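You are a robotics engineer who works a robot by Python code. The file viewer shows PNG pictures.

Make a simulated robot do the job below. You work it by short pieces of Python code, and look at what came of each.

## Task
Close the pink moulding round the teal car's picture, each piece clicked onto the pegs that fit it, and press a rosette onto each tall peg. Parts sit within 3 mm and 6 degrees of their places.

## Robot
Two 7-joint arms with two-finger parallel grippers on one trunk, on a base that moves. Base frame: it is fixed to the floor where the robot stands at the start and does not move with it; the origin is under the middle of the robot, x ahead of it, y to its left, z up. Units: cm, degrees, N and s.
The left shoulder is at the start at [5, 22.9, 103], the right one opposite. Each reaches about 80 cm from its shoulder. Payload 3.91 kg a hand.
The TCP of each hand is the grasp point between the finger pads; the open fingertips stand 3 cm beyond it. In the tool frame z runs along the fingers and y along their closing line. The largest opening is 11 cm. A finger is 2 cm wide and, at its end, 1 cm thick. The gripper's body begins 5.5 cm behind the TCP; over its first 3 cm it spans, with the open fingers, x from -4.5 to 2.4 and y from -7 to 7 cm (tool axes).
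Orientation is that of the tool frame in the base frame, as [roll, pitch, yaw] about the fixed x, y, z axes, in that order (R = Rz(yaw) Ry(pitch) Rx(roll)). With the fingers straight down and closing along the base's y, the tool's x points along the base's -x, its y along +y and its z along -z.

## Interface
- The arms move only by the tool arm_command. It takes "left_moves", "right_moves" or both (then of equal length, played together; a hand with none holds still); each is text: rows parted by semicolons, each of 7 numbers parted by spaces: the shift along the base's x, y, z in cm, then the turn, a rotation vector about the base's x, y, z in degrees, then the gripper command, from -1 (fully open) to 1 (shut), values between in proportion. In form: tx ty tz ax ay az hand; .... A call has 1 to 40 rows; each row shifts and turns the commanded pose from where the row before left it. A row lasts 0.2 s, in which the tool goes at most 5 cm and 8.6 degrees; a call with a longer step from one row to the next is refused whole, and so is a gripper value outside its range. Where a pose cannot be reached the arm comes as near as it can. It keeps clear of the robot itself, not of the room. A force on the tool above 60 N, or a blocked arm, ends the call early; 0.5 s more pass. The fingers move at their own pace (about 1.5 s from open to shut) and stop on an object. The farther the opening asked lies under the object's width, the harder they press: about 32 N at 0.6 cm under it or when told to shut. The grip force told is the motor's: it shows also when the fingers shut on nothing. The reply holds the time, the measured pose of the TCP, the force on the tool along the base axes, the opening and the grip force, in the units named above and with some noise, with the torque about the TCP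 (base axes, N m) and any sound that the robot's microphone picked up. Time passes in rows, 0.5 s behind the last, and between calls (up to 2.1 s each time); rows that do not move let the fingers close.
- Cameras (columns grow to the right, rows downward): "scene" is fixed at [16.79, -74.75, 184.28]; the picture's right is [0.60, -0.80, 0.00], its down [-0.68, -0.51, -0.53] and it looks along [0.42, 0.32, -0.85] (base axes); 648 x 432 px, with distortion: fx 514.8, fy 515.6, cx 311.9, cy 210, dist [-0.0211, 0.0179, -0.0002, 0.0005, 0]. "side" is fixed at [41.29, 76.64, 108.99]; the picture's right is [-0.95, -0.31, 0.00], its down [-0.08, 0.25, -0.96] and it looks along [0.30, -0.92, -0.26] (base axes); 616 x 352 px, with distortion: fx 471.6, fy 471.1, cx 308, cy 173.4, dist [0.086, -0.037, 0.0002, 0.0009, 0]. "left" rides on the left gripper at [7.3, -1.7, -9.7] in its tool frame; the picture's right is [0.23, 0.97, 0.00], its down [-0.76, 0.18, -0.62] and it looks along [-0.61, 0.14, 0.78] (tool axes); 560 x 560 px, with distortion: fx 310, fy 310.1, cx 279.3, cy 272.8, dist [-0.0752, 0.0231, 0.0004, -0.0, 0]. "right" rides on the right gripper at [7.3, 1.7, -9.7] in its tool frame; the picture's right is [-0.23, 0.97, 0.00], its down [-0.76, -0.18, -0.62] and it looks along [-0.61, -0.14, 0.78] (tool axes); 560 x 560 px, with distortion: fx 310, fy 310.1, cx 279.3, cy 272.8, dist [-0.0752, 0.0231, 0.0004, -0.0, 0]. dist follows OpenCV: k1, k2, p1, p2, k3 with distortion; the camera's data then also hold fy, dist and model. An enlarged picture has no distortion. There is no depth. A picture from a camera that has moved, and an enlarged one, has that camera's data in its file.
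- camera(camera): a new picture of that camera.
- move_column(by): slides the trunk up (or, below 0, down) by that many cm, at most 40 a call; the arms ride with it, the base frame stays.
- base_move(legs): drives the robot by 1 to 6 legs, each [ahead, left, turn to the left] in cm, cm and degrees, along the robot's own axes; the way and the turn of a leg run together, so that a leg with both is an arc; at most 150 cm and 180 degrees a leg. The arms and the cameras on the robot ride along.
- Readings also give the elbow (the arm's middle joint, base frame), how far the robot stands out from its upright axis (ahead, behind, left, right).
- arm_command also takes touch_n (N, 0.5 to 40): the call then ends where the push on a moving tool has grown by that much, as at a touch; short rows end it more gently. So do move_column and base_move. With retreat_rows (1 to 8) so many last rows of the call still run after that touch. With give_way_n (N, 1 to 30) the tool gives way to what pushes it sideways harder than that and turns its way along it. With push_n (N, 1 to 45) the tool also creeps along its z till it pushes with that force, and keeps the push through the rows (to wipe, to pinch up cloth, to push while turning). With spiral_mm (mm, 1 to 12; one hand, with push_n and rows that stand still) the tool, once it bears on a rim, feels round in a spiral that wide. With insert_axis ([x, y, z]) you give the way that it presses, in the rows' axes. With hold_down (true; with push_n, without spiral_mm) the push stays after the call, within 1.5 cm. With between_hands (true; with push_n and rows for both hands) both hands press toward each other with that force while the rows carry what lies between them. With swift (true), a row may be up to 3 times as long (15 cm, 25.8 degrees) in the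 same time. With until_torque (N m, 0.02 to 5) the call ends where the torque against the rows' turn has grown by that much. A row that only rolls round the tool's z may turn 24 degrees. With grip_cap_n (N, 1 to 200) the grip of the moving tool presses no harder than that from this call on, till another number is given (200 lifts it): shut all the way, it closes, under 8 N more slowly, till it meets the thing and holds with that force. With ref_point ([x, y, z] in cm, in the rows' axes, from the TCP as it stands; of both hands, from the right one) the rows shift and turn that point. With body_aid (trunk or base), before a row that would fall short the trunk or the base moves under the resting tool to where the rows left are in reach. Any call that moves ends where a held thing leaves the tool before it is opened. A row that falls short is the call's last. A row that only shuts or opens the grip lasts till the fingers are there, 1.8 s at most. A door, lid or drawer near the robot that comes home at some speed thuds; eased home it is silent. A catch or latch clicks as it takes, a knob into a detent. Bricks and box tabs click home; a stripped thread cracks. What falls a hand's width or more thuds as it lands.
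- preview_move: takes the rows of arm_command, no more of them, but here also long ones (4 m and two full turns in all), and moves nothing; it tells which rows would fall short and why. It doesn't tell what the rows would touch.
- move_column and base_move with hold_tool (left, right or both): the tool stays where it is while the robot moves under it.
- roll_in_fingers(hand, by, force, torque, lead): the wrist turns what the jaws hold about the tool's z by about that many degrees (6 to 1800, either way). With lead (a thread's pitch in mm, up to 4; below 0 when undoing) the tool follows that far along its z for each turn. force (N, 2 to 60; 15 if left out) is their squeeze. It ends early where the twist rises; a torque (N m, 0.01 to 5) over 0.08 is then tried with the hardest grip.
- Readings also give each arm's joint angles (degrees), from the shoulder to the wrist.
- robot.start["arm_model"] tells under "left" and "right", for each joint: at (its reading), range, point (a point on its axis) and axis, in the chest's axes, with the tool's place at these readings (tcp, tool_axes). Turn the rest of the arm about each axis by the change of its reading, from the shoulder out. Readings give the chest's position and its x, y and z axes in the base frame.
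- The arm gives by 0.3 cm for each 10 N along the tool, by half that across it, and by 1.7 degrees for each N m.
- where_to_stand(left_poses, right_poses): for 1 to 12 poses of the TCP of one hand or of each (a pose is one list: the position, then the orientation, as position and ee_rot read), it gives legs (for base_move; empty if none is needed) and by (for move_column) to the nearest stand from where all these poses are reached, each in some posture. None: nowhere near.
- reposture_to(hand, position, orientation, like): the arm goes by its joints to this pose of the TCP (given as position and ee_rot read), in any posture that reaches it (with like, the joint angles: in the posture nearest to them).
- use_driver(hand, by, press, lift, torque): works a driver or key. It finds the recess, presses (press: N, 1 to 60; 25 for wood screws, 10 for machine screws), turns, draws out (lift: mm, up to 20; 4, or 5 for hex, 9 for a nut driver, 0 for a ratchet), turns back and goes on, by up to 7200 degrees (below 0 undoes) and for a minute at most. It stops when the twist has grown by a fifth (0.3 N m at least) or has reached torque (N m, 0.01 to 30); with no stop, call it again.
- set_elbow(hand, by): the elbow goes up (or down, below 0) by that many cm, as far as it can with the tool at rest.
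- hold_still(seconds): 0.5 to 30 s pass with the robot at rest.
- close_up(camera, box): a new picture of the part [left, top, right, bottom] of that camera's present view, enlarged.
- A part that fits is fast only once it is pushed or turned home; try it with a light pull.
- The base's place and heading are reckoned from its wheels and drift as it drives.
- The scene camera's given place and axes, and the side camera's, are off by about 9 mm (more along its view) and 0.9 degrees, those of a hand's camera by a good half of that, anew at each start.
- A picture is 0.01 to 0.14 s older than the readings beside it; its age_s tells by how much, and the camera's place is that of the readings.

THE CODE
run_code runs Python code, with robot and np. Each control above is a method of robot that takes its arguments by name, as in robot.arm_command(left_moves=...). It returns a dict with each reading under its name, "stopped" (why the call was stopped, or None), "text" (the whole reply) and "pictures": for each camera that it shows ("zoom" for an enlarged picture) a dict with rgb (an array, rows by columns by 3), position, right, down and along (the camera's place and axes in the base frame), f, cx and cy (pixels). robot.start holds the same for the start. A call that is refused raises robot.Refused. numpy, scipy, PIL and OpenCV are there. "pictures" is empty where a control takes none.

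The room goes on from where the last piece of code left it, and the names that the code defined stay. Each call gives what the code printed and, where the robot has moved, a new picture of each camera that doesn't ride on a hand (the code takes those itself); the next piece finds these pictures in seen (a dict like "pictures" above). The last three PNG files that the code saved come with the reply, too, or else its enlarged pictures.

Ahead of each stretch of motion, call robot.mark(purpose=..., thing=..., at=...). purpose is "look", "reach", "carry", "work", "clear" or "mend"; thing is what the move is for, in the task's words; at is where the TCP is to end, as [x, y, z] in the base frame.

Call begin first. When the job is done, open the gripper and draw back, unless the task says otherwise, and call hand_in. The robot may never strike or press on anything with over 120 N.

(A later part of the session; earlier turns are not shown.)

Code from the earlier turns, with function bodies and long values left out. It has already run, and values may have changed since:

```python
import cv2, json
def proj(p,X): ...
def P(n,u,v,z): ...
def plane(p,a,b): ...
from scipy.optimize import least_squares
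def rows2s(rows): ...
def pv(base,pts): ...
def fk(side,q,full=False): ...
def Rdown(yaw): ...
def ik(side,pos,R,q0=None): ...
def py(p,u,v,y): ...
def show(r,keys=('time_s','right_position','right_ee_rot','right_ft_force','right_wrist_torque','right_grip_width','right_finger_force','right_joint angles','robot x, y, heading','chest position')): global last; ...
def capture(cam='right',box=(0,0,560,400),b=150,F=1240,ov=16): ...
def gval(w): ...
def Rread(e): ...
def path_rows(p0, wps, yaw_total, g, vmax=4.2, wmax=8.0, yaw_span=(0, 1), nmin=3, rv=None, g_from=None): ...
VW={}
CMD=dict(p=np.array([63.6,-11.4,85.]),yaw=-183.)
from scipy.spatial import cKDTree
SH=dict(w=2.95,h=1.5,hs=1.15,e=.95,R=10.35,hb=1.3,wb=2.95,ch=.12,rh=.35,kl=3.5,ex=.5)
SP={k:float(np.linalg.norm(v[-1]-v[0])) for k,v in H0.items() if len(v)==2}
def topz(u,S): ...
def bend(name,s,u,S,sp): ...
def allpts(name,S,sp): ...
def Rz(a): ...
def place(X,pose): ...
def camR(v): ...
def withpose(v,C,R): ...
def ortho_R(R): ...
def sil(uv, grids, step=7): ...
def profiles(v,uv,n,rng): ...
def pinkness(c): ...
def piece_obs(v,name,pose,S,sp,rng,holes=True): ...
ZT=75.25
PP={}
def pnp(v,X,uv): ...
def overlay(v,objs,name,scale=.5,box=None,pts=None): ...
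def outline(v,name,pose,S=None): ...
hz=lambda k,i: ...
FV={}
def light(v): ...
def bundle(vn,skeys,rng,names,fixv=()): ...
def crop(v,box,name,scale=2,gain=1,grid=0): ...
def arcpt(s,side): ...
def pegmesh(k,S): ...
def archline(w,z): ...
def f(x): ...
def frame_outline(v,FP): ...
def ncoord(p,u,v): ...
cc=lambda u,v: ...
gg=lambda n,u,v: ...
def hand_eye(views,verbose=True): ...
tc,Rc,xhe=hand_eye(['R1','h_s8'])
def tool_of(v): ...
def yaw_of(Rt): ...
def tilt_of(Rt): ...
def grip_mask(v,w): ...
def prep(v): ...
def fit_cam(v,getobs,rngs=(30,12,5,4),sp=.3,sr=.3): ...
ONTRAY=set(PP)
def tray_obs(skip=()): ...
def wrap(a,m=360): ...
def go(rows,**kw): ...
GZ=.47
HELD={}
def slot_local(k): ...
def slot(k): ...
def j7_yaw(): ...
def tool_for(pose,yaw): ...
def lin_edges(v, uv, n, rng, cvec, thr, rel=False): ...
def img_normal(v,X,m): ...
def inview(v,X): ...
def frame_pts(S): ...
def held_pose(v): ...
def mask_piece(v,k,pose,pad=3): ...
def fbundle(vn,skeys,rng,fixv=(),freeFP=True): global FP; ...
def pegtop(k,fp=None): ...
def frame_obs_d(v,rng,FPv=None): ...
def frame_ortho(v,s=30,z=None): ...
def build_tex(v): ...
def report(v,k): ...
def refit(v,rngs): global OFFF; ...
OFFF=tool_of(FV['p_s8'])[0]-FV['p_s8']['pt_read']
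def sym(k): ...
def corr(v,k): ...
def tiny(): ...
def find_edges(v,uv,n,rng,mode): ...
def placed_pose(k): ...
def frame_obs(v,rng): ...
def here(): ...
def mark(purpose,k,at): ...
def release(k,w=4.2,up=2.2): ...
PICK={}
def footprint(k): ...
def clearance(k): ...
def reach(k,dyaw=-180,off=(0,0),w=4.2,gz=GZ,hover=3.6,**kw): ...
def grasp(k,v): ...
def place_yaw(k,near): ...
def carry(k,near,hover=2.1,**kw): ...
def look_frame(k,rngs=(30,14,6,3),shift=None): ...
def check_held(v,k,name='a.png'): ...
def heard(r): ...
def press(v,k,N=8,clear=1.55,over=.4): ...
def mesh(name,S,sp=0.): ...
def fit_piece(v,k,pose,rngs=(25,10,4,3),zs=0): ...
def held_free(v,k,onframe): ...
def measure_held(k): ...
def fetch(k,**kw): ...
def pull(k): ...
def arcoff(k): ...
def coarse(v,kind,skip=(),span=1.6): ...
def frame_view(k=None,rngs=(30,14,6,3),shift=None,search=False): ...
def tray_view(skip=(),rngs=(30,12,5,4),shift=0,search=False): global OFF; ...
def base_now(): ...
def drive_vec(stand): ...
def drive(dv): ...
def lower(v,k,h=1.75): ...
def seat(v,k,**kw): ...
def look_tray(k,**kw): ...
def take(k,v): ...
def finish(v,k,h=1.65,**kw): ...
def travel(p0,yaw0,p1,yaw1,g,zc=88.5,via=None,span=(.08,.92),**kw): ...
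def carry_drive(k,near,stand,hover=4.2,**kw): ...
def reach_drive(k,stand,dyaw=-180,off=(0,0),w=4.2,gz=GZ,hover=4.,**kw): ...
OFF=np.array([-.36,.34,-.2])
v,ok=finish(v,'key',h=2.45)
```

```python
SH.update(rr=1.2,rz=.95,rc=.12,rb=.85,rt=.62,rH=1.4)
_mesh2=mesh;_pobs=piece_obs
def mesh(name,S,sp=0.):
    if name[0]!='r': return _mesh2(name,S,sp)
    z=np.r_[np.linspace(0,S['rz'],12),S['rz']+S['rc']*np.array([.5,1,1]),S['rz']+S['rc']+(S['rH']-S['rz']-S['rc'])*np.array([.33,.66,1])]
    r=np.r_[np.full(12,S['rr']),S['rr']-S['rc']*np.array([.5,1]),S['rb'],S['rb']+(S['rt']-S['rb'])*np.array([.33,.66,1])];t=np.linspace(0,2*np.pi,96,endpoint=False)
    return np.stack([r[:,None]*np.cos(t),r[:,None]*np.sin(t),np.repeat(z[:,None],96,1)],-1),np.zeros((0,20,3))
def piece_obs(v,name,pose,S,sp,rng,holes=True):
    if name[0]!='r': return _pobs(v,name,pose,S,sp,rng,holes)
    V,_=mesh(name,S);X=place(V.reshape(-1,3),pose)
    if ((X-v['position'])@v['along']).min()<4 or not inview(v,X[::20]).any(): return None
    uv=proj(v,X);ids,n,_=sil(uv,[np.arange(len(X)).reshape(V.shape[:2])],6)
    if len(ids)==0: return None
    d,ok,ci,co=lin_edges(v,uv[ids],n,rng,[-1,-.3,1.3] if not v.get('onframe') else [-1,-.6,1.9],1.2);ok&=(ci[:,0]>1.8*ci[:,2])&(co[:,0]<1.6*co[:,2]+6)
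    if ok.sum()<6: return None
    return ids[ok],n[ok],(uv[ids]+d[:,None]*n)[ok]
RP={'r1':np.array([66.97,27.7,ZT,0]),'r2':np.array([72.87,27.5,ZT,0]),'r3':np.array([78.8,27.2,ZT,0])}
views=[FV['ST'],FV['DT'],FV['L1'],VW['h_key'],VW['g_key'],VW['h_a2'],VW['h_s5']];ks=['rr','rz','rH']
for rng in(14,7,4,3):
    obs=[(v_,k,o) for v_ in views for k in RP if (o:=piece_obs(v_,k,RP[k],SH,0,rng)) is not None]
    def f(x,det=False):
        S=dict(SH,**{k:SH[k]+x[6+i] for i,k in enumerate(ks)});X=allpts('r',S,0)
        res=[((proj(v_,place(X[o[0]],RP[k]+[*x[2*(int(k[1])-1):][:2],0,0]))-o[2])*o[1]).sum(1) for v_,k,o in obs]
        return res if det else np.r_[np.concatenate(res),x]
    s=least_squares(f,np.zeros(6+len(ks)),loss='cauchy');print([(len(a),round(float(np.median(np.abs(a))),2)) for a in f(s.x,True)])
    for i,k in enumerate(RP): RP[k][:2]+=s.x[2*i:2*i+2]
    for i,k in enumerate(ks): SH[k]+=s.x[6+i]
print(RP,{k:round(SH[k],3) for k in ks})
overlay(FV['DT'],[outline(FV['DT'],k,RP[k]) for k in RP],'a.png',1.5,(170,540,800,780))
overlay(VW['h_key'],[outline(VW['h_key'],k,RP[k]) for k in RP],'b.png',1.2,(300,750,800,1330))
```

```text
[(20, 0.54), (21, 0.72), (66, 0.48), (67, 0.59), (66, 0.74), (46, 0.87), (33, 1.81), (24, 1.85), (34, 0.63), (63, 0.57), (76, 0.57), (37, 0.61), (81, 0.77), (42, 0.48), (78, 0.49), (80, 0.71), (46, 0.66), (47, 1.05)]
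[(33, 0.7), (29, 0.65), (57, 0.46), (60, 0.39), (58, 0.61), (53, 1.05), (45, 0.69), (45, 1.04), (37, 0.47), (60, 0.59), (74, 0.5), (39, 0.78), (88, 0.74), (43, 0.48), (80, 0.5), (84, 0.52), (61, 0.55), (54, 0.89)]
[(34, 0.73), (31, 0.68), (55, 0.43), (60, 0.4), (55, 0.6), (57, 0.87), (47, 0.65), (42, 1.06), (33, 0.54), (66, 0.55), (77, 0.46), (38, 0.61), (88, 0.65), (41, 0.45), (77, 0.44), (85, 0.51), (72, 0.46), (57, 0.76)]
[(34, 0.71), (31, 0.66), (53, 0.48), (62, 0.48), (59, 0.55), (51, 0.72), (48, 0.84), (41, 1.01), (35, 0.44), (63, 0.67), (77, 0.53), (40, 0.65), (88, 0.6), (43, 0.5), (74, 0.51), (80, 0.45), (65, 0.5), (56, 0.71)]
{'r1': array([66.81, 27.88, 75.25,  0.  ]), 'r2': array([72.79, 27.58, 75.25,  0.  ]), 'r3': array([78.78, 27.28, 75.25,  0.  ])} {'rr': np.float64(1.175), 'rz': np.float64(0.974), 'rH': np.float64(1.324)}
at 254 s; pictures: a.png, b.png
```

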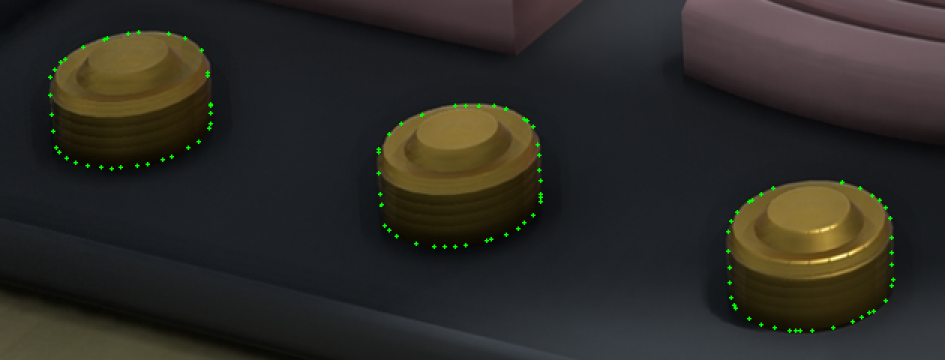

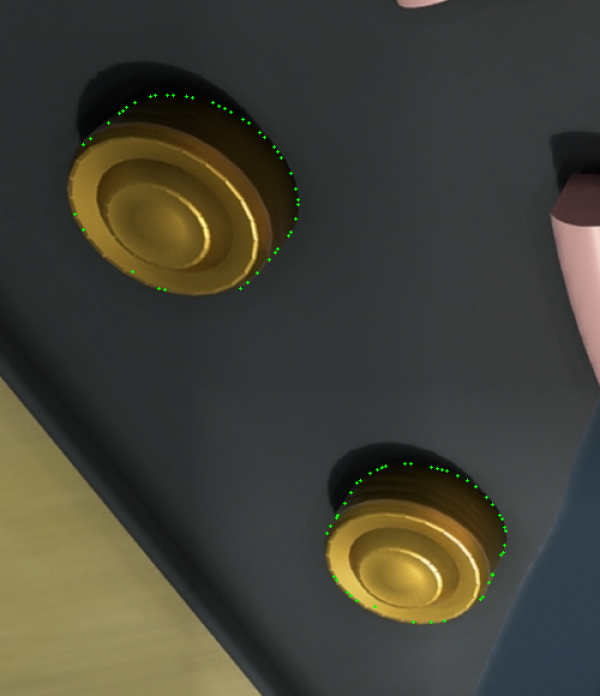

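```python
_sil=sil
def sil(uv,grids,step=7):
    if grids[0].shape[1]!=96: return _sil(uv,grids,step)
    h=cv2.convexHull(uv.astype(np.float32),returnPoints=False)[:,0];p=uv[h];tg=np.roll(p,-1,0)-np.roll(p,1,0);n=np.c_[tg[:,1],-tg[:,0]];n/=np.linalg.norm(n,axis=1,keepdims=True)
    n*=np.sign(((p-p.mean(0))*n).sum(1))[:,None];e=np.linalg.norm(np.roll(p,-1,0)-p,axis=1);ids=list(h);ns=list(n)
    for i in np.where(e>4*np.median(e))[0]:   # the two straight sides
        a,b=h[i],h[(i+1)%len(h)];d=uv[b]-uv[a];m=np.array([d[1],-d[0]])/np.linalg.norm(d);m*=np.sign(m@n[i])
        for s_ in range(2,10): ids.append(s_*96+a%96);ns.append(m)
    return np.array(ids),np.array(ns),None
ks=['rr','rz','rc']
for rng in(5,3,3):
    obs=[(v_,k,o) for v_ in views for k in RP if (o:=piece_obs(v_,k,RP[k],SH,0,rng)) is not None]
    s=least_squares(f,np.zeros(6+len(ks)),loss='cauchy')
    for i,k in enumerate(RP): RP[k][:2]+=s.x[2*i:2*i+2]
    for i,k in enumerate(ks): SH[k]+=s.x[6+i]
print([(len(a),round(float(np.median(np.abs(a))),2)) for a in f(s.x*0,True)],RP,{k:round(SH[k],3) for k in ks})
PP.update(RP);ONTRAY|=set(RP)
def look_tray(k,**kw):
    v=tray_view(**kw);VW['h_'+k]=v
    pose,q=fit_piece(v,k,PP[k],(12,4,3));print('piece moved by',pose-PP[k],q)
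    if q and q[0]>40: PP[k]=np.r_[pose[:2],ZT,pose[3] if k[0]!='r' else 0]
    overlay(v,[outline(v,j,PP[j]) for j in ONTRAY]+[footprint(k)+[0,0,.5]],'h.png',.3,(300,0,2100,1400));return v
def clearance(k):
    F=footprint(k)[:,:2];out={}
    for j in ONTRAY:
        if j!=k:
            d=cKDTree(place(mesh(j,SH,SP.get(j,0))[0].reshape(-1,3),PP[j])[:,:2]).query(F)[0].min()
            if d<1: out[j]=round(float(d),2)
    return out
release('key')
v=reach_drive('s1',(31.5,7.5));take('s1',v)
v=carry_drive('s1',-185,(31.5,-17.5))
```

```text
[(129, 0.77), (132, 0.6), (109, 0.51), (122, 0.4), (130, 0.53), (111, 1.14), (102, 0.91), (99, 0.77), (66, 0.51), (109, 0.62), (101, 0.92), (49, 0.82), (114, 0.94), (35, 0.55), (122, 0.45), (108, 0.61), (107, 0.58), (48, 1.34)] {'r1': array([66.81, 27.87, 75.25,  0.  ]), 'r2': array([72.79, 27.57, 75.25,  0.  ]), 'r3': array([78.78, 27.28, 75.25,  0.  ])} {'rr': np.float64(1.168), 'rz': np.float64(0.971), 'rc': np.float64(0.122)}
stopped: None | time_s=255.3 position=[83.34, -81.22, 82.28] ee_rot=[179.4, -0.2, -95.5] ft_force=[-0.1, 0.3, 0.3] wrist_torque=[-0.01, 0.01, 0.01] grip_width=4.17 finger_force=0.1 joint angles=[88.9, 57.5, -91.3, 50.7, -89.3, 88.4, 88.1]
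    ["right joints allow a turn about the tool's z of: [80.0, -260.0]"]
finger clearance {}
stopped: None | time_s=259.9 position=[77.56, -13.33, 82.74] ee_rot=[179.8, 0.1, -3.1] ft_force=[0.0, 0.1, -0.2] wrist_torque=[-0.03, -0.01, -0.02] grip_width=4.17 finger_force=0.0 joint angles=[89.3, -14.2, -91.3, 56.8, -90.0, 89.0, 73.5]
    ["right joints allow a turn about the tool's z of: [100.0, -240.0]"]
stopped: None | time_s=263.4 position=[77.71, 21.07, 82.72] ee_rot=[179.8, 0.1, -3.1] ft_force=[0.4, -0.3, -0.8] grip_width=4.17 robot x, y, heading=[31.42, 7.63, -0.7]
coarse [54.91  0.22  0.36] median 10.7
fit (521, 0.44, array([-0.04,  0.11,  0.06,  0.03, -0.23,  0.85])) off [-0.17  0.71 -0.17]
piece moved by [-0.01 -0.    0.    0.1 ] (202, 0.3)
to go [ 0.08 -0.15 -3.94] turn -0.66 tilt [0.21 0.18]
stopped: None | time_s=265.0 position=[77.86, 20.91, 78.84] ee_rot=[179.9, 0.3, -3.6] ft_force=[0.6, -0.7, -0.5] wrist_torque=[0.02, 0.07, 0.01] grip_width=2.89 finger_force=31.9 joint angles=[85.5, -14.2, -93.9, 56.0, -91.9, 85.4, 73.3]
    ['left_mean force: [-0.18, -0.21, -0.06]', 'right_mean force: [0.14, 0.14, 0.07]', "right joints allow a turn about the tool's z of: [100.0, -240.0]"]
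fit (246, 0.55, array([ 0.  ,  0.14, -0.03, -0.21, -0.14,  0.93])) off [-0.17  0.71 -0.23]
tool [77.57 21.63 78.69] 177.35 [ 0.26 -0.11] piece [77.48 21.62 75.25 -2.82] (70, 0.15) free [77.49 21.62 75.26 -2.84] (72, 0.15)
in hand [-0.07 -0.    3.44] rel yaw 179.81
yaw -184.8 to [ 62.82 -89.98  79.77] drive [  0.08 -25.11   0.  ]
stopped: None | time_s=270.7 position=[62.75, -64.77, 83.98] ee_rot=[179.9, 0.1, -5.0] ft_force=[0.4, 0.1, 0.0] wrist_torque=[0.02, 0.01, 0.0] grip_width=2.88 finger_force=32.1 joint angles=[79.5, 88.1, -78.5, 55.4, -91.0, 90.6, -28.4]
    ["right joints allow a turn about the tool's z of: [200.0, -140.0]"]
stopped: None | time_s=273.5 position=[62.99, -89.58, 83.91] ee_rot=[179.9, 0.1, -4.9] ft_force=[-0.7, -0.4, 0.0] grip_width=2.88 robot x, y, heading=[31.59, -17.31, -0.5]
coarse [159.12   0.36   0.08] median 35.4
fit (846, 0.25, array([ 0.09,  0.06,  0.1 , -0.13,  0.05,  0.37])) off [ 1.52  0.44 -0.2 ]
tool [ 64.39 -89.18  83.82] 175.49 tilt [ 0.28 -0.06] | piece [ 64.31 -89.19  80.38  -4.7 ] | to slot [-0.48 -0.42 -4.34] -0.34
slip in hand [0.01 0.   0.   0.15] (117, 0.44)
at 274 s; pictures: scene, side, h.png, g.png, a.png
```

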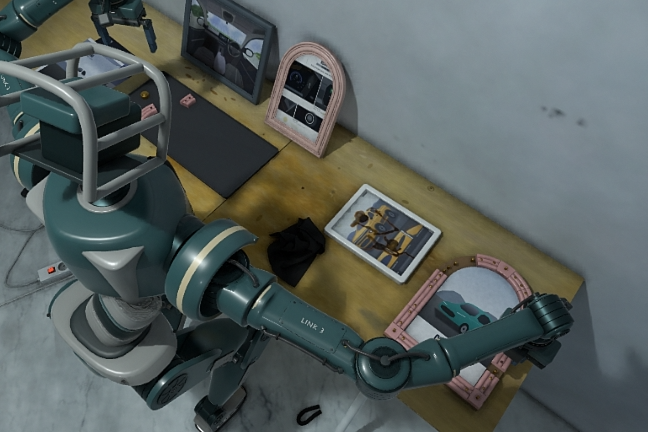

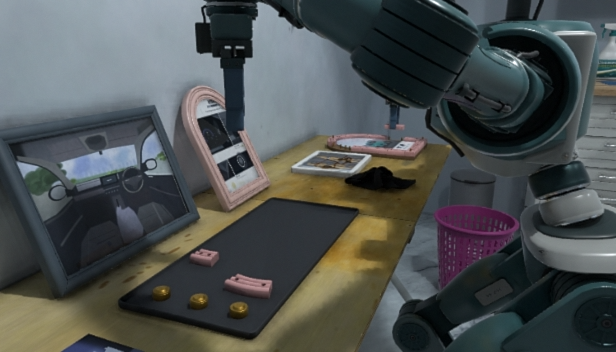

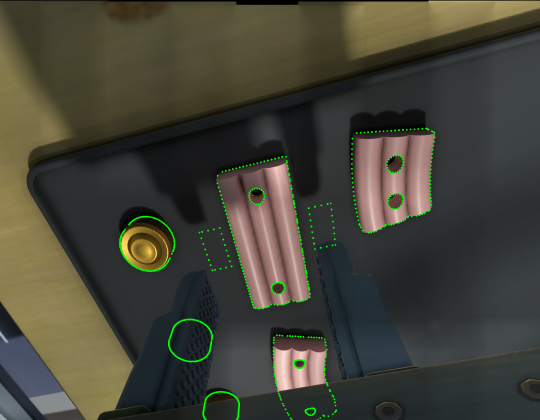

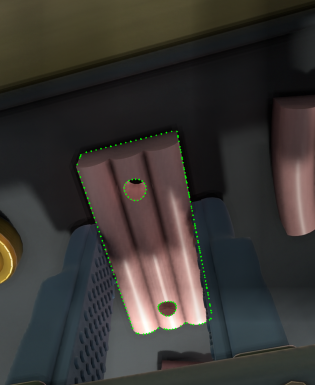

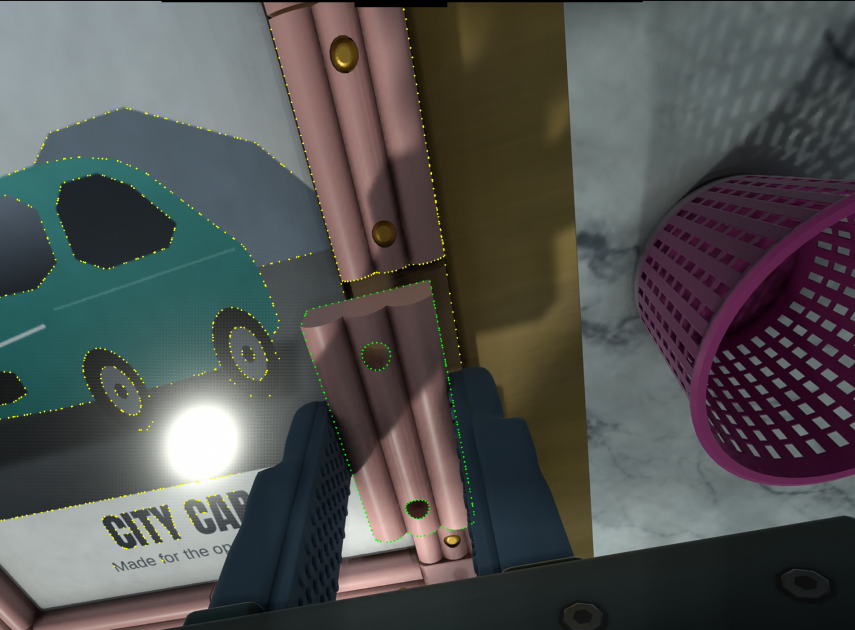

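```python
DH=.6
_prep=prep
def prep(v):
    o=_prep(v);Rt=Rz(DH)@o['Rt_read'];return withpose(o,o['pt_read']+OFF+Rt@tc,Rt@Rc)
_fit_cam=fit_cam
def fit_cam(v,getobs,rngs=(30,12,5,4),sp=.3,sr=.3):
    global DH
    o=_fit_cam(v,getobs,rngs,sp,sr)
    if 'Rt_read' in o and o.get('fit',(0,))[0]>200: DH=.6*DH+.4*wrap(yaw_of(tool_of(o)[1])-yaw_of(o['Rt_read']))
    return o
_travel=travel
def travel(p0,yaw0,p1,yaw1,g,**kw): return _travel(p0,yaw0,p1,yaw1-DH,g,**kw)
v,ok=finish(v,'s1');print(DH)
```

```text
stopped: None | time_s=274.5 position=[62.52, -90.08, 81.15] ee_rot=[179.9, 0.1, -5.5] ft_force=[0.3, 0.0, -0.3] wrist_torque=[-0.02, 0.0, -0.02] grip_width=2.88 finger_force=32.1 joint angles=[75.8, 88.0, -80.8, 54.3, -87.7, 85.7, -28.9]
    ["right joints allow a turn about the tool's z of: [200.0, -140.0]"]
fit (695, 0.22, array([ 0.06,  0.  ,  0.  , -0.17,  0.08, -0.14])) off [ 1.57  0.42 -0.19]
tool [ 63.96 -89.61  81.03] 175.01 tilt [ 0.26 -0.22] | piece [ 63.88 -89.62  77.59  -5.18] | to slot [-0.04  0.01 -1.55] 0.15
slip in hand [ 0.01 -0.    0.    0.11] (103, 0.41)
corr [-0.04  0.01 -1.55] [ 0.   -0.07  0.15]
stopped: stopped in row 10 (right hand): the force on the tool changed by as much as was asked; the commanded pose now lies on the row's line, as far along as the tool got | time_s=277.4 position=[62.41, -90.07, 79.59] ee_rot=[180.0, 0.3, -5.0] ft_force=[0.7, -1.8, 2.9] wrist_torque=[0.06, 0.11, 0.04] grip_width=2.88 finger_force=32.3 joint angles=[73.6, 87.5, -81.8, 53.6, -85.8, 83.2, -29.8]
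    ["right joints allow a turn about the tool's z of: [200.0, -140.0]", 'heard: snap', "stopped in row 10 (right hand): the force on the tool changed by as much as was asked; the commanded pose now lies on the row's line, as far along as the tool got"]
fit (609, 0.2, array([ 0.02,  0.08, -0.02, -0.13,  0.14, -0.09])) off [ 1.57  0.49 -0.2 ]
tool [ 63.93 -89.6   79.45] 175.5 tilt [ 0.18 -0.36] | piece [ 63.83 -89.61  76.02  -4.69] | to slot [ 0.   -0.    0.03] -0.35
slip in hand [0.01 0.   0.   0.12] (86, 0.47)
seated True
stopped: None | time_s=278.2 position=[62.41, -90.07, 79.59] ee_rot=[180.0, 0.3, -5.0] ft_force=[0.7, -1.3, -2.2] wrist_torque=[0.06, 0.05, -0.03] grip_width=2.88 finger_force=32.3 joint angles=[73.6, 87.6, -81.8, 53.8, -85.9, 83.2, -29.7]
    ['left_mean force: [0.43, -0.02, -0.5]', 'right_mean force: [0.54, -0.89, -2.21]', "right joints allow a turn about the tool's z of: [200.0, -140.0]"]
pull 0.22 force -2.21
holds True
0.508504106311767
at 278 s; pictures: scene, side, a.png, b.png
```

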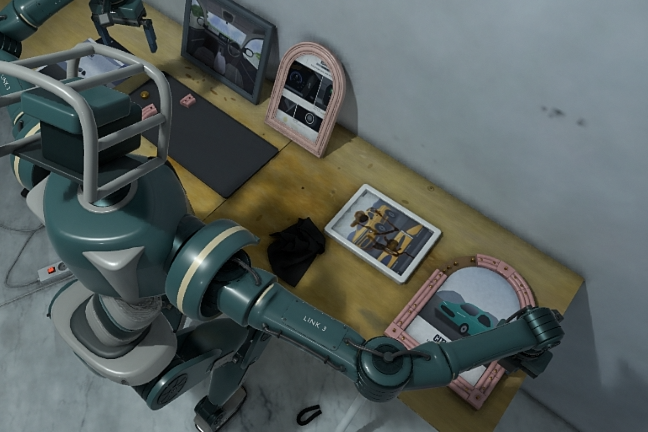

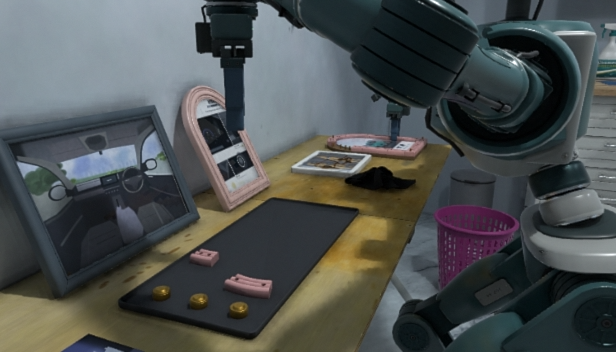

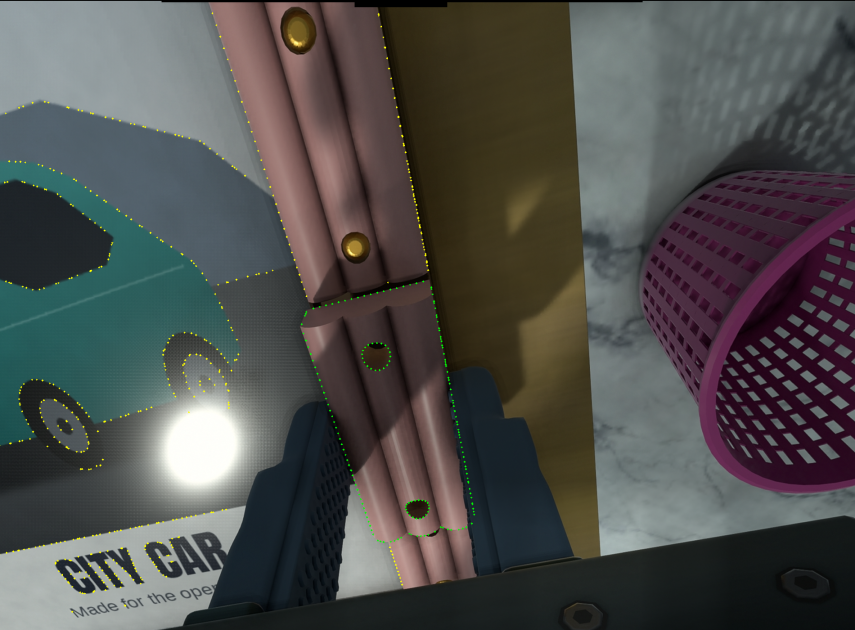

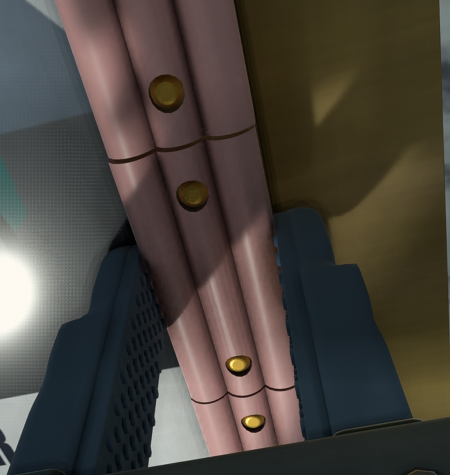

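```python
release('s1')
v=reach_drive('a1',(31.5,2.5),off=arcoff('a1'));take('a1',v)
v=carry_drive('a1',-195,(31.5,-8))
```

```text
stopped: None | time_s=279.5 position=[62.49, -90.02, 81.95] ee_rot=[180.0, 0.3, -5.0] ft_force=[0.3, -0.8, 0.8] wrist_torque=[-0.02, 0.02, 0.0] grip_width=4.21 finger_force=0.1 joint angles=[76.0, 88.1, -79.2, 54.3, -88.7, 87.3, -29.5]
    ["right joints allow a turn about the tool's z of: [200.0, -140.0]"]
finger clearance {}
stopped: None | time_s=284.9 position=[78.84, -4.68, 82.96] ee_rot=[180.0, -0.4, -3.7] ft_force=[-0.5, 0.7, 0.2] wrist_torque=[0.01, 0.02, 0.0] grip_width=4.21 finger_force=0.1 joint angles=[85.5, -12.8, -84.6, 57.0, -97.4, 92.9, 72.5]
    ["right joints allow a turn about the tool's z of: [100.0, -240.0]"]
stopped: None | time_s=287.3 position=[78.74, 14.89, 82.97] ee_rot=[-179.9, -0.4, -3.7] ft_force=[0.5, 0.8, -0.2] grip_width=4.21 robot x, y, heading=[31.34, 2.07, -0.7]
coarse [36.43 -0.06  0.01] median 4.7
fit (308, 0.4, array([ 0.11,  0.13,  0.05, -0.11,  0.06,  0.46])) off [-0.15  0.77 -0.18]
piece moved by [ 0.   -0.    0.   -0.06] (142, 0.29)
to go [ 0.14  0.16 -4.14] turn -0.26 tilt [0.04 0.33]
stopped: None | time_s=289.2 position=[78.92, 15.25, 78.75] ee_rot=[180.0, -0.3, -4.0] ft_force=[0.1, -0.8, 0.1] wrist_torque=[0.0, -0.01, 0.01] grip_width=2.96 finger_force=32.0 joint angles=[81.6, -13.3, -87.4, 55.4, -99.5, 89.0, 72.0]
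    ['left_mean force: [-0.04, 0.11, 0.28]', 'right_mean force: [0.08, 0.18, -0.2]', "right joints allow a turn about the tool's z of: [100.0, -240.0]"]
fit (143, 0.43, array([ 0.19,  0.13, -0.22, -0.02,  0.69,  0.66])) off [-0.1   0.82 -0.32]
tool [78.7  15.98 78.51] 177.41 [-0.02 -0.37] piece [78.83 15.96 75.25 -2.38] (58, 0.38) free [78.75 15.98 75.13 -2.64] (70, 0.21)
in hand [ 0.07 -0.    3.38] rel yaw 179.95
yaw -194.5 to [ 74.77 -70.28  79.63] drive [  0.16 -10.09   0.  ]
stopped: None | time_s=294.3 position=[74.78, -60.28, 83.92] ee_rot=[180.0, 0.4, -15.0] ft_force=[-0.2, 0.2, 0.2] wrist_torque=[0.01, -0.03, -0.02] grip_width=2.94 finger_force=32.5 joint angles=[82.4, 73.0, -77.9, 57.4, -94.5, 93.2, -1.6]
    ["right joints allow a turn about the tool's z of: [170.0, -170.0]"]
stopped: None | time_s=295.9 position=[74.96, -70.35, 83.92] ee_rot=[180.0, 0.4, -15.0] ft_force=[-0.3, 0.4, 0.3] grip_width=2.94 robot x, y, heading=[31.58, -7.87, -1.0]
coarse [85.28 -0.13  0.08] median 10.8
fit (616, 0.21, array([ 0.08,  0.01, -0.04, -0.1 ,  0.12, -0.07])) off [ 1.51  0.57 -0.24]
tool [ 76.36 -69.75  83.76] 165.59 tilt [ 0.03 -0.49] | piece [ 76.4  -69.76  80.38 -14.46] | to slot [ 0.01 -0.04 -4.33] -0.09
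slip in hand [ 0.01 -0.    0.   -0.13] (87, 0.35)
at 296 s; pictures: scene, side, h.png, g.png, a.png
```

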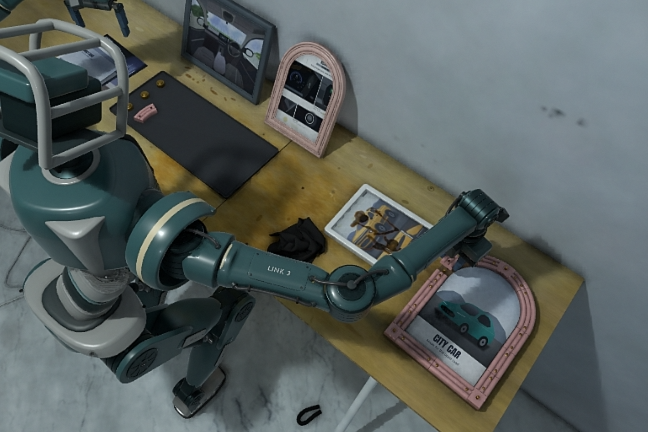

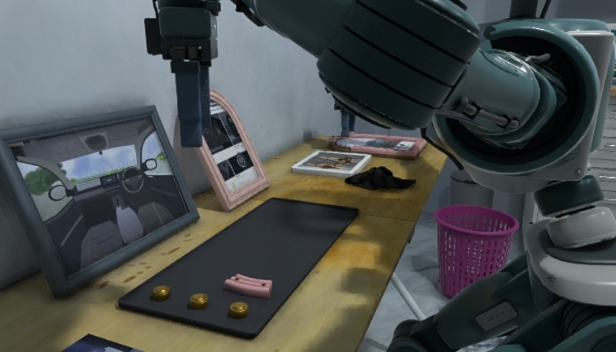

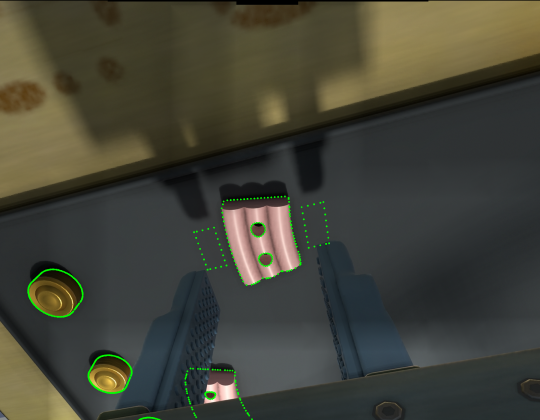

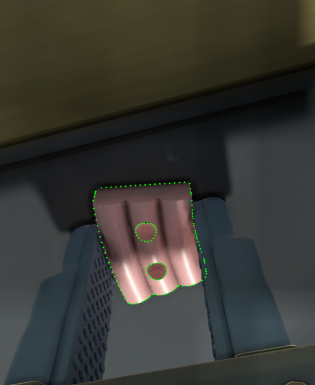

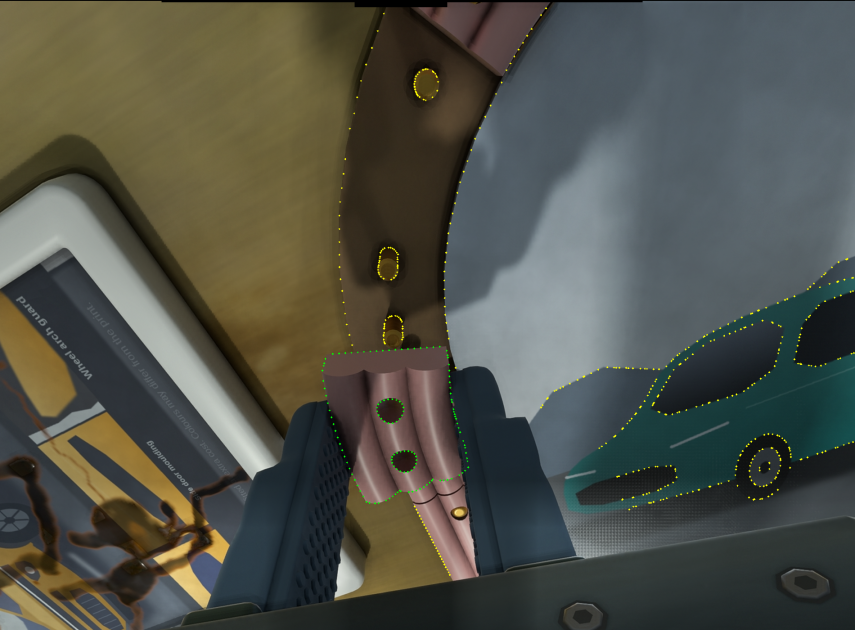

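```python
def tilt_from_reading(k):
    Rt=VW['g_'+k]['Rt_read'];HELD['R']=Rt.T@Rz(yaw_of(Rt)+HELD['rel'])
tilt_from_reading('a1');print(held_free(v,'a1',True),HELD['t'])
v,ok=finish(v,'a1')
```

```text
(array([ 0.07, -0.  ,  3.38]), np.float64(179.84075917210407), (85, 0.29)) [ 0.07 -0.    3.38]
stopped: None | time_s=296.9 position=[74.78, -70.46, 81.24] ee_rot=[-179.9, -0.4, -15.0] ft_force=[-0.2, 0.9, -0.8] wrist_torque=[0.0, 0.02, 0.01] grip_width=2.94 finger_force=32.1 joint angles=[78.6, 73.6, -78.3, 58.1, -93.0, 88.6, -1.4]
    ["right joints allow a turn about the tool's z of: [170.0, -170.0]"]
fit (402, 0.23, array([ 0.07, -0.01, -0.1 , -0.07,  0.25, -0.12])) off [ 1.54  0.56 -0.31]
tool [ 76.26 -69.89  81.02] 165.53 tilt [0.06 0.14] | piece [ 76.33 -69.91  77.64 -14.52] | to slot [ 0.08  0.1  -1.59] -0.03
slip in hand [-0.   -0.    0.    0.02] (85, 0.38)
corr [ 0.07  0.1  -1.59] [ 0.03 -0.12 -0.03]
stopped: None | time_s=299.1 position=[74.97, -70.45, 79.76] ee_rot=[179.8, -0.3, -15.1] ft_force=[-1.5, 0.4, 6.3] wrist_torque=[-0.12, 0.15, -0.01] grip_width=2.97 finger_force=32.2 joint angles=[76.5, 73.0, -78.7, 57.7, -92.6, 86.2, -1.3]
    ["right joints allow a turn about the tool's z of: [170.0, -170.0]"]
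fit (288, 0.25, array([-0.03,  0.09, -0.02, -0.03,  0.24,  0.03])) off [ 1.47  0.65 -0.3 ]
tool [ 76.36 -69.78  79.42] 165.55 tilt [0.32 0.06] | piece [ 76.43 -69.81  76.04 -14.5 ] | to slot [-0.02  0.    0.  ] -0.05
slip in hand [ 0.   -0.    0.    0.05] (63, 0.41)
seated False
holds False
at 299 s; pictures: scene, side, a.png, b.png
```

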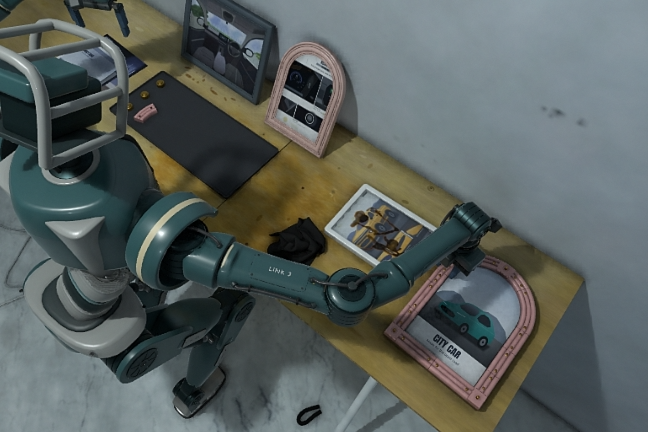

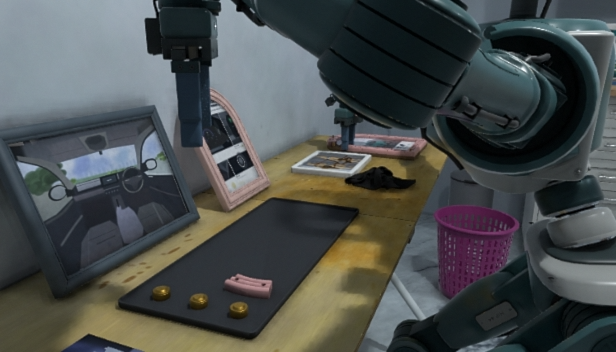

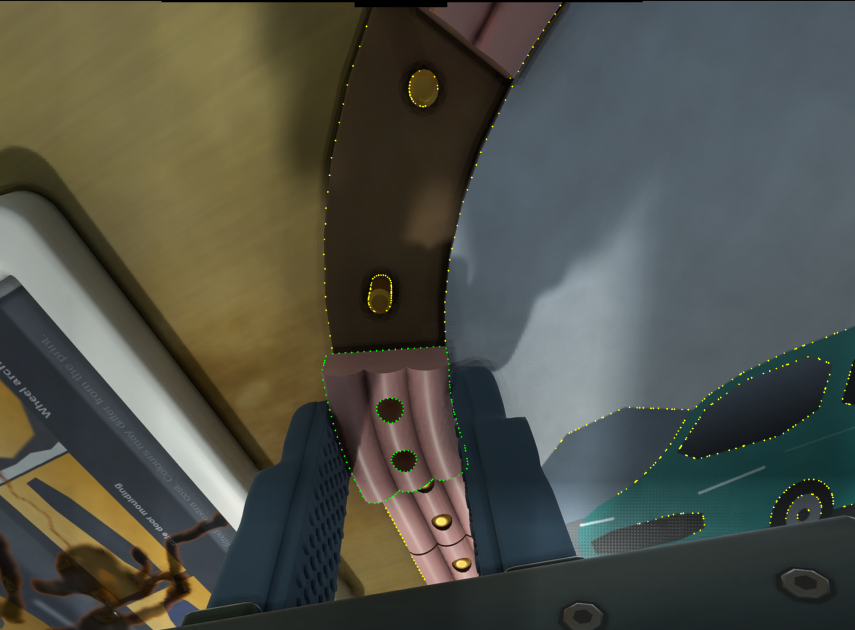

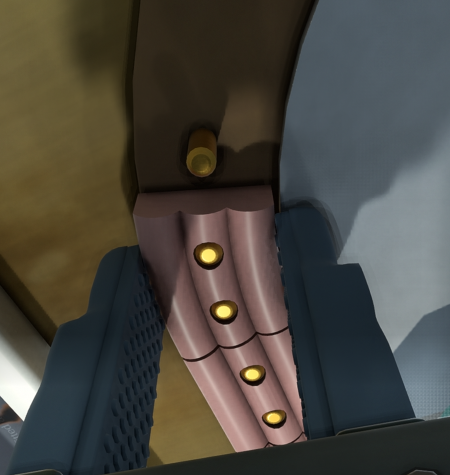

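```python
r=go([[0,0,-.1,0,0,0,1]]*3,touch_n=8);print(heard(r));tiny()
```

```text
stopped: None | time_s=299.9 position=[74.97, -70.45, 79.76] ee_rot=[179.8, -0.6, -15.2] ft_force=[-2.5, -0.8, 12.2] wrist_torque=[-0.22, 0.24, 0.01] grip_width=2.94 finger_force=31.8 joint angles=[76.3, 73.2, -78.7, 57.9, -92.5, 85.9, -1.1]
    ["right joints allow a turn about the tool's z of: [170.0, -170.0]"]
[]
at 300 s; pictures: scene, side, t.png
```

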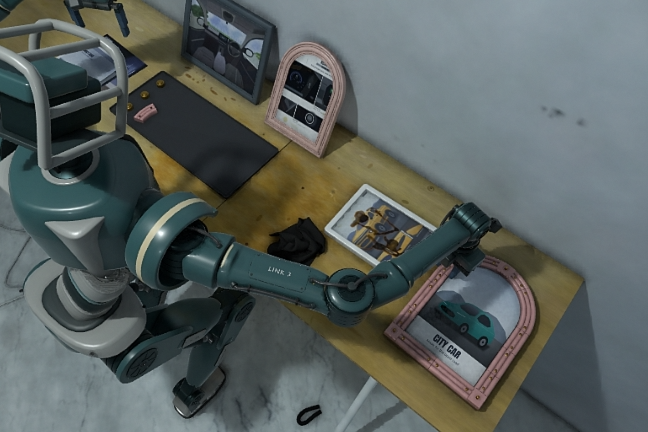

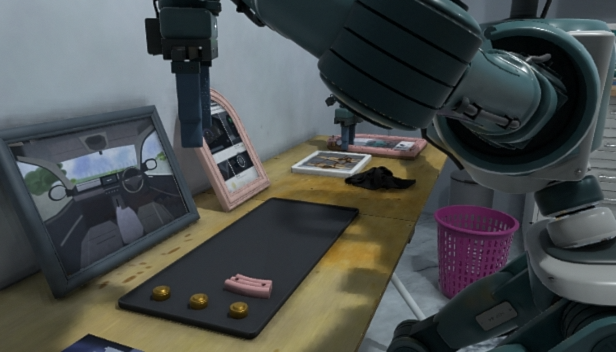

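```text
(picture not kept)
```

```python
mark('mend','a1',here()+[0,0,.2])
r=go([[0,0,.5,0,0,0,1],[0,0,0,0,0,0,gval(3.7)],[0,0,.24,0,0,0,gval(3.7)],[0,0,0,0,0,0,1]])
v=frame_view('a1',(8,4,3));p,Rt=tool_of(v);print(p,slot('a1'),held_free(v,'a1',True))
HELD['t']=Rt.T@(slot('a1')[:3]-p);print(HELD['t'])
mark('work','a1',here())
r=go([[0,0,-.12,0,0,0,1]]*5,touch_n=9);print(heard(r));tiny()
```

```text
stopped: None | time_s=301.4 position=[75.01, -70.49, 79.81] ee_rot=[-179.7, -0.3, -15.3] ft_force=[-1.2, 0.6, -0.1] wrist_torque=[-0.15, 0.08, 0.02] grip_width=2.97 finger_force=31.9 joint angles=[76.5, 73.1, -78.5, 57.5, -92.3, 86.4, -1.4]
    ["right joints allow a turn about the tool's z of: [170.0, -170.0]", 'heard: snap']
fit (294, 0.33, array([ 0.03,  0.03, -0.08, -0.14,  0.11,  0.08])) off [ 1.48  0.65 -0.38]
[ 76.38 -69.81  79.45] [ 76.41 -69.81  76.05 -14.55] (array([ 0.  , -0.  ,  3.45]), np.float64(179.57310074954296), (69, 0.49))
[ 0.02 -0.    3.41]
stopped: stopped in row 5 (right hand): the force on the tool changed by as much as was asked; the commanded pose now lies on the row's line, as far along as the tool got | time_s=303.1 position=[75.02, -70.49, 79.81] ee_rot=[-179.9, -0.5, -15.3] ft_force=[-1.0, 0.8, 1.6] wrist_torque=[-0.16, 0.06, -0.07] grip_width=2.96 finger_force=32.2 joint angles=[76.3, 73.1, -78.3, 57.5, -92.3, 86.3, -1.3]
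    ["right joints allow a turn about the tool's z of: [170.0, -170.0]", "stopped in row 5 (right hand): the force on the tool changed by as much as was asked; the commanded pose now lies on the row's line, as far along as the tool got"]
[]
at 303 s; pictures: scene, side, t.png
```

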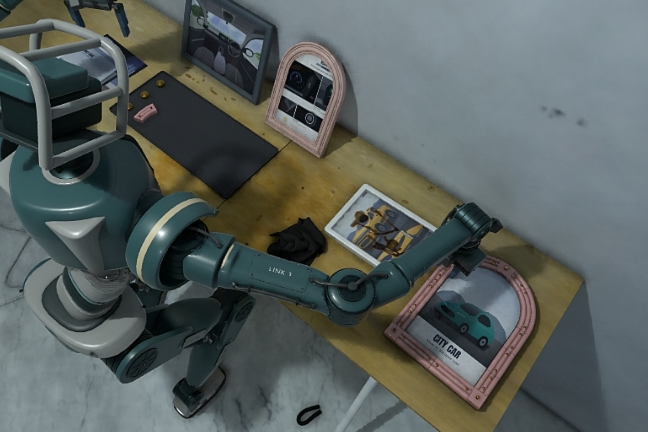

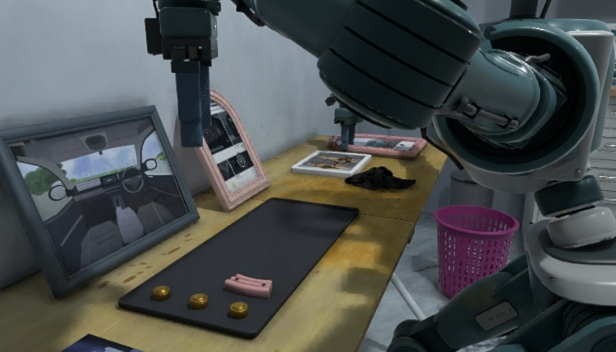

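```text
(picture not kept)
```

```python
r=go([[0,0,.2,0,0,0,1]]+[[0,0,0,0,0,0,1]]*3);print(r['right_mean force'],heard(r))
v=frame_view('a1',(8,4,3));report(v,'a1');overlay(v,[],'b.png',.6,(850,600,1550,1350))
```

```text
stopped: None | time_s=304.0 position=[75.02, -70.48, 79.81] ee_rot=[-179.9, -0.5, -15.4] ft_force=[-0.3, -2.9, -0.9] wrist_torque=[-0.1, -0.03, -0.06] grip_width=2.96 finger_force=31.5 joint angles=[76.4, 73.2, -78.3, 57.8, -92.4, 86.3, -1.1]
    ['left_mean force: [-0.2, -0.01, -0.19]', 'right_mean force: [0.36, -3.04, 0.14]', "right joints allow a turn about the tool's z of: [170.0, -170.0]"]
[0.36, -3.04, 0.14] []
fit (295, 0.27, array([ 0.03, -0.04,  0.02,  0.01,  0.25, -0.01])) off [ 1.46  0.61 -0.33]
tool [ 76.39 -69.81  79.47] 165.29 tilt [0.01 0.32] | piece [ 76.43 -69.81  76.06 -14.76] | to slot [-0.02  0.01 -0.01] 0.21
at 304 s; pictures: scene, side, b.png
```

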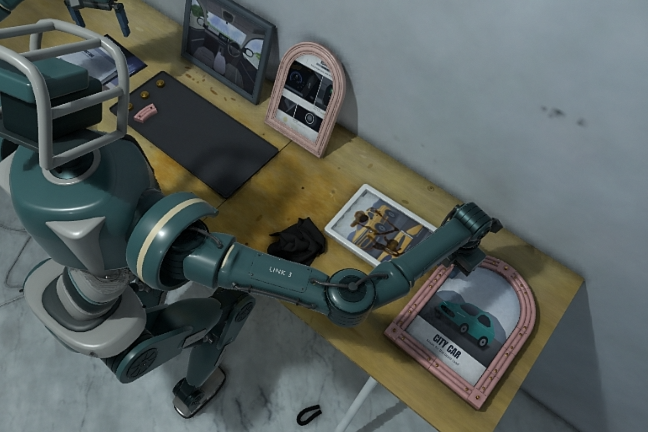

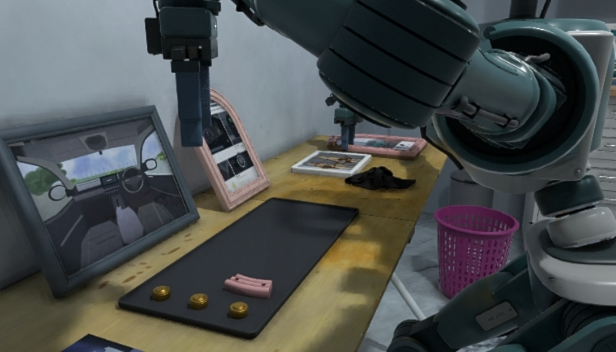

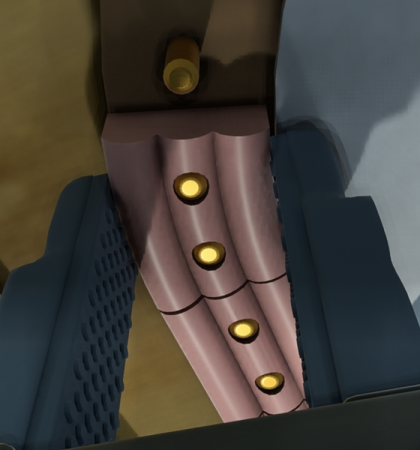

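```python
r=go([[0,0.03,.16,0,0,0,1]]+[[0,0,0,0,0,0,1]]*3);print(r['right_mean force'],heard(r))
v=frame_view('a1',(8,4,3));report(v,'a1');tiny()
```

```text
stopped: None | time_s=304.9 position=[75.0, -70.46, 79.81] ee_rot=[-179.9, -0.4, -15.4] ft_force=[-0.8, -2.7, -2.2] wrist_torque=[-0.15, 0.01, -0.01] grip_width=2.96 finger_force=31.8 joint angles=[76.4, 73.2, -78.3, 57.9, -92.4, 86.4, -1.0]
    ['left_mean force: [-0.07, 0.02, -0.08]', 'right_mean force: [-0.15, -2.32, -1.98]', "right joints allow a turn about the tool's z of: [170.0, -170.0]"]
[-0.15, -2.32, -1.98] []
fit (296, 0.28, array([ 0.06, -0.03, -0.02,  0.02,  0.23, -0.07])) off [ 1.49  0.58 -0.33]
tool [ 76.4  -69.81  79.47] 165.22 tilt [-0.04  0.27] | piece [ 76.43 -69.81  76.06 -14.83] | to slot [-0.02  0.01 -0.02] 0.27
at 305 s; pictures: scene, side, t.png
```

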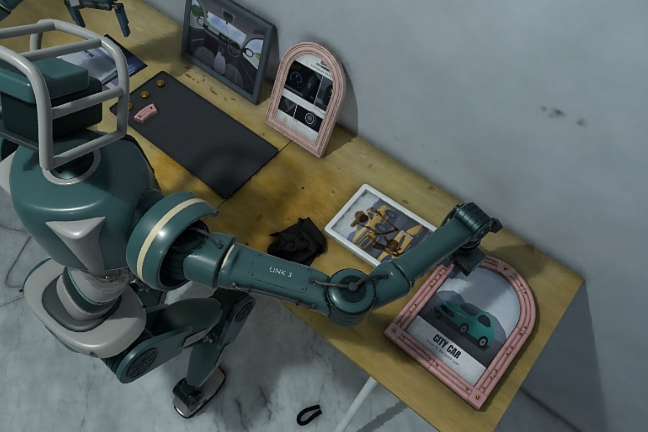

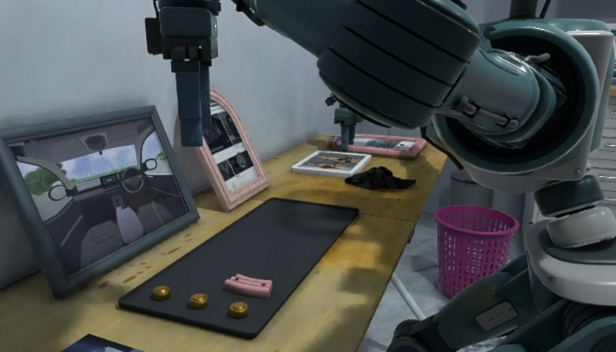

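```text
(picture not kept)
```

```python
release('a1')
v=reach_drive('a4',(31.5,5.5),off=arcoff('a4'),gz=.54)
assert v['fit'][0]>100 and v['fit'][1]<.9
grasp('a4',v);v=measure_held('a4');tilt_from_reading('a4')
assert 2.8<last['right_grip_width']<3.15 and 3.42<HELD['t'][2]<3.68
v=carry_drive('a4',-221,(31.5,-13.5))
```

```text
stopped: None | time_s=306.1 position=[74.95, -70.36, 82.13] ee_rot=[-179.9, -0.5, -15.4] ft_force=[0.4, -0.1, 0.2] wrist_torque=[0.01, 0.0, 0.02] grip_width=4.18 finger_force=0.0 joint angles=[79.2, 73.4, -77.2, 58.2, -93.7, 90.0, -0.9]
    ["right joints allow a turn about the tool's z of: [170.0, -170.0]"]
finger clearance {}
stopped: None | time_s=311.2 position=[68.13, 7.92, 83.02] ee_rot=[-179.8, -0.3, -3.6] ft_force=[0.0, -0.5, 0.0] wrist_torque=[-0.01, 0.01, 0.0] grip_width=4.18 finger_force=0.1 joint angles=[84.9, -13.2, -86.5, 77.9, -96.0, 93.4, 93.6]
    ["right joints allow a turn about the tool's z of: [80.0, -260.0]"]
stopped: None | time_s=313.2 position=[68.07, 21.14, 83.12] ee_rot=[-179.8, -0.4, -3.7] ft_force=[0.7, 0.5, 0.1] grip_width=4.18 robot x, y, heading=[31.89, 5.5, -0.6]
coarse [41.53 -0.27 -0.34] median 6.0
fit (333, 0.41, array([ 0.  ,  0.04,  0.08,  0.04, -0.14,  0.55])) off [-0.36  0.46 -0.25]
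piece moved by [0.   0.   0.   0.09] (170, 0.21)
to go [ 0.38  0.49 -4.09] turn -0.38 tilt [-0.23  0.51]
stopped: None | time_s=314.8 position=[68.38, 21.67, 78.86] ee_rot=[179.8, 0.1, -4.2] ft_force=[-0.4, -0.7, 0.1] wrist_torque=[-0.05, 0.03, 0.01] grip_width=3.0 finger_force=32.3 joint angles=[81.3, -14.4, -90.2, 74.5, -98.5, 89.8, 92.4]
    ['left_mean force: [0.14, 0.08, 0.05]', 'right_mean force: [-0.02, 0.25, 0.19]', "right joints allow a turn about the tool's z of: [80.0, -260.0]"]
fit (136, 0.55, array([-0.03,  0.06,  0.14, -0.01, -0.5 , -0.  ])) off [-0.31  0.52 -0.17]
tool [67.96 22.17 78.76] 176.71 [0.17 0.42] piece [68.01 21.98 75.25 -3.49] (93, 0.56) free [67.99 21.99 75.21 -3.62] (86, 0.28)
in hand [0.01 0.17 3.56] rel yaw 179.67
yaw -220.7 to [ 79.15 -72.63  79.93] drive [ -0.39 -19.03   0.  ]
stopped: None | time_s=319.8 position=[79.56, -53.82, 84.36] ee_rot=[179.9, 0.2, -41.2] ft_force=[0.4, -0.5, 0.6] wrist_torque=[0.01, -0.02, -0.02] grip_width=2.99 finger_force=31.7 joint angles=[82.8, 64.6, -76.5, 52.7, -96.8, 93.9, 28.0]
    ["right joints allow a turn about the tool's z of: [140.0, -200.0]"]
stopped: None | time_s=322.2 position=[79.13, -72.9, 84.18] ee_rot=[180.0, 0.1, -41.2] ft_force=[0.2, -0.4, -1.2] grip_width=2.99 robot x, y, heading=[31.15, -13.69, -0.7]
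coarse [68.93  0.01  0.22] median 11.3
fit (564, 0.29, array([ 0.2 , -0.03,  0.15, -0.11,  0.21, -0.22])) off [ 1.68  0.77 -0.18]
tool [ 80.67 -72.06  84.09] 139.41 tilt [ 0.11 -0.32] | piece [ 80.55 -72.21  80.53 -40.92] | to slot [-0.02  0.02 -4.49] -0.12
slip in hand [0.01 0.   0.   0.03] (102, 0.4)
at 322 s; pictures: scene, side, h.png, g.png, a.png
```

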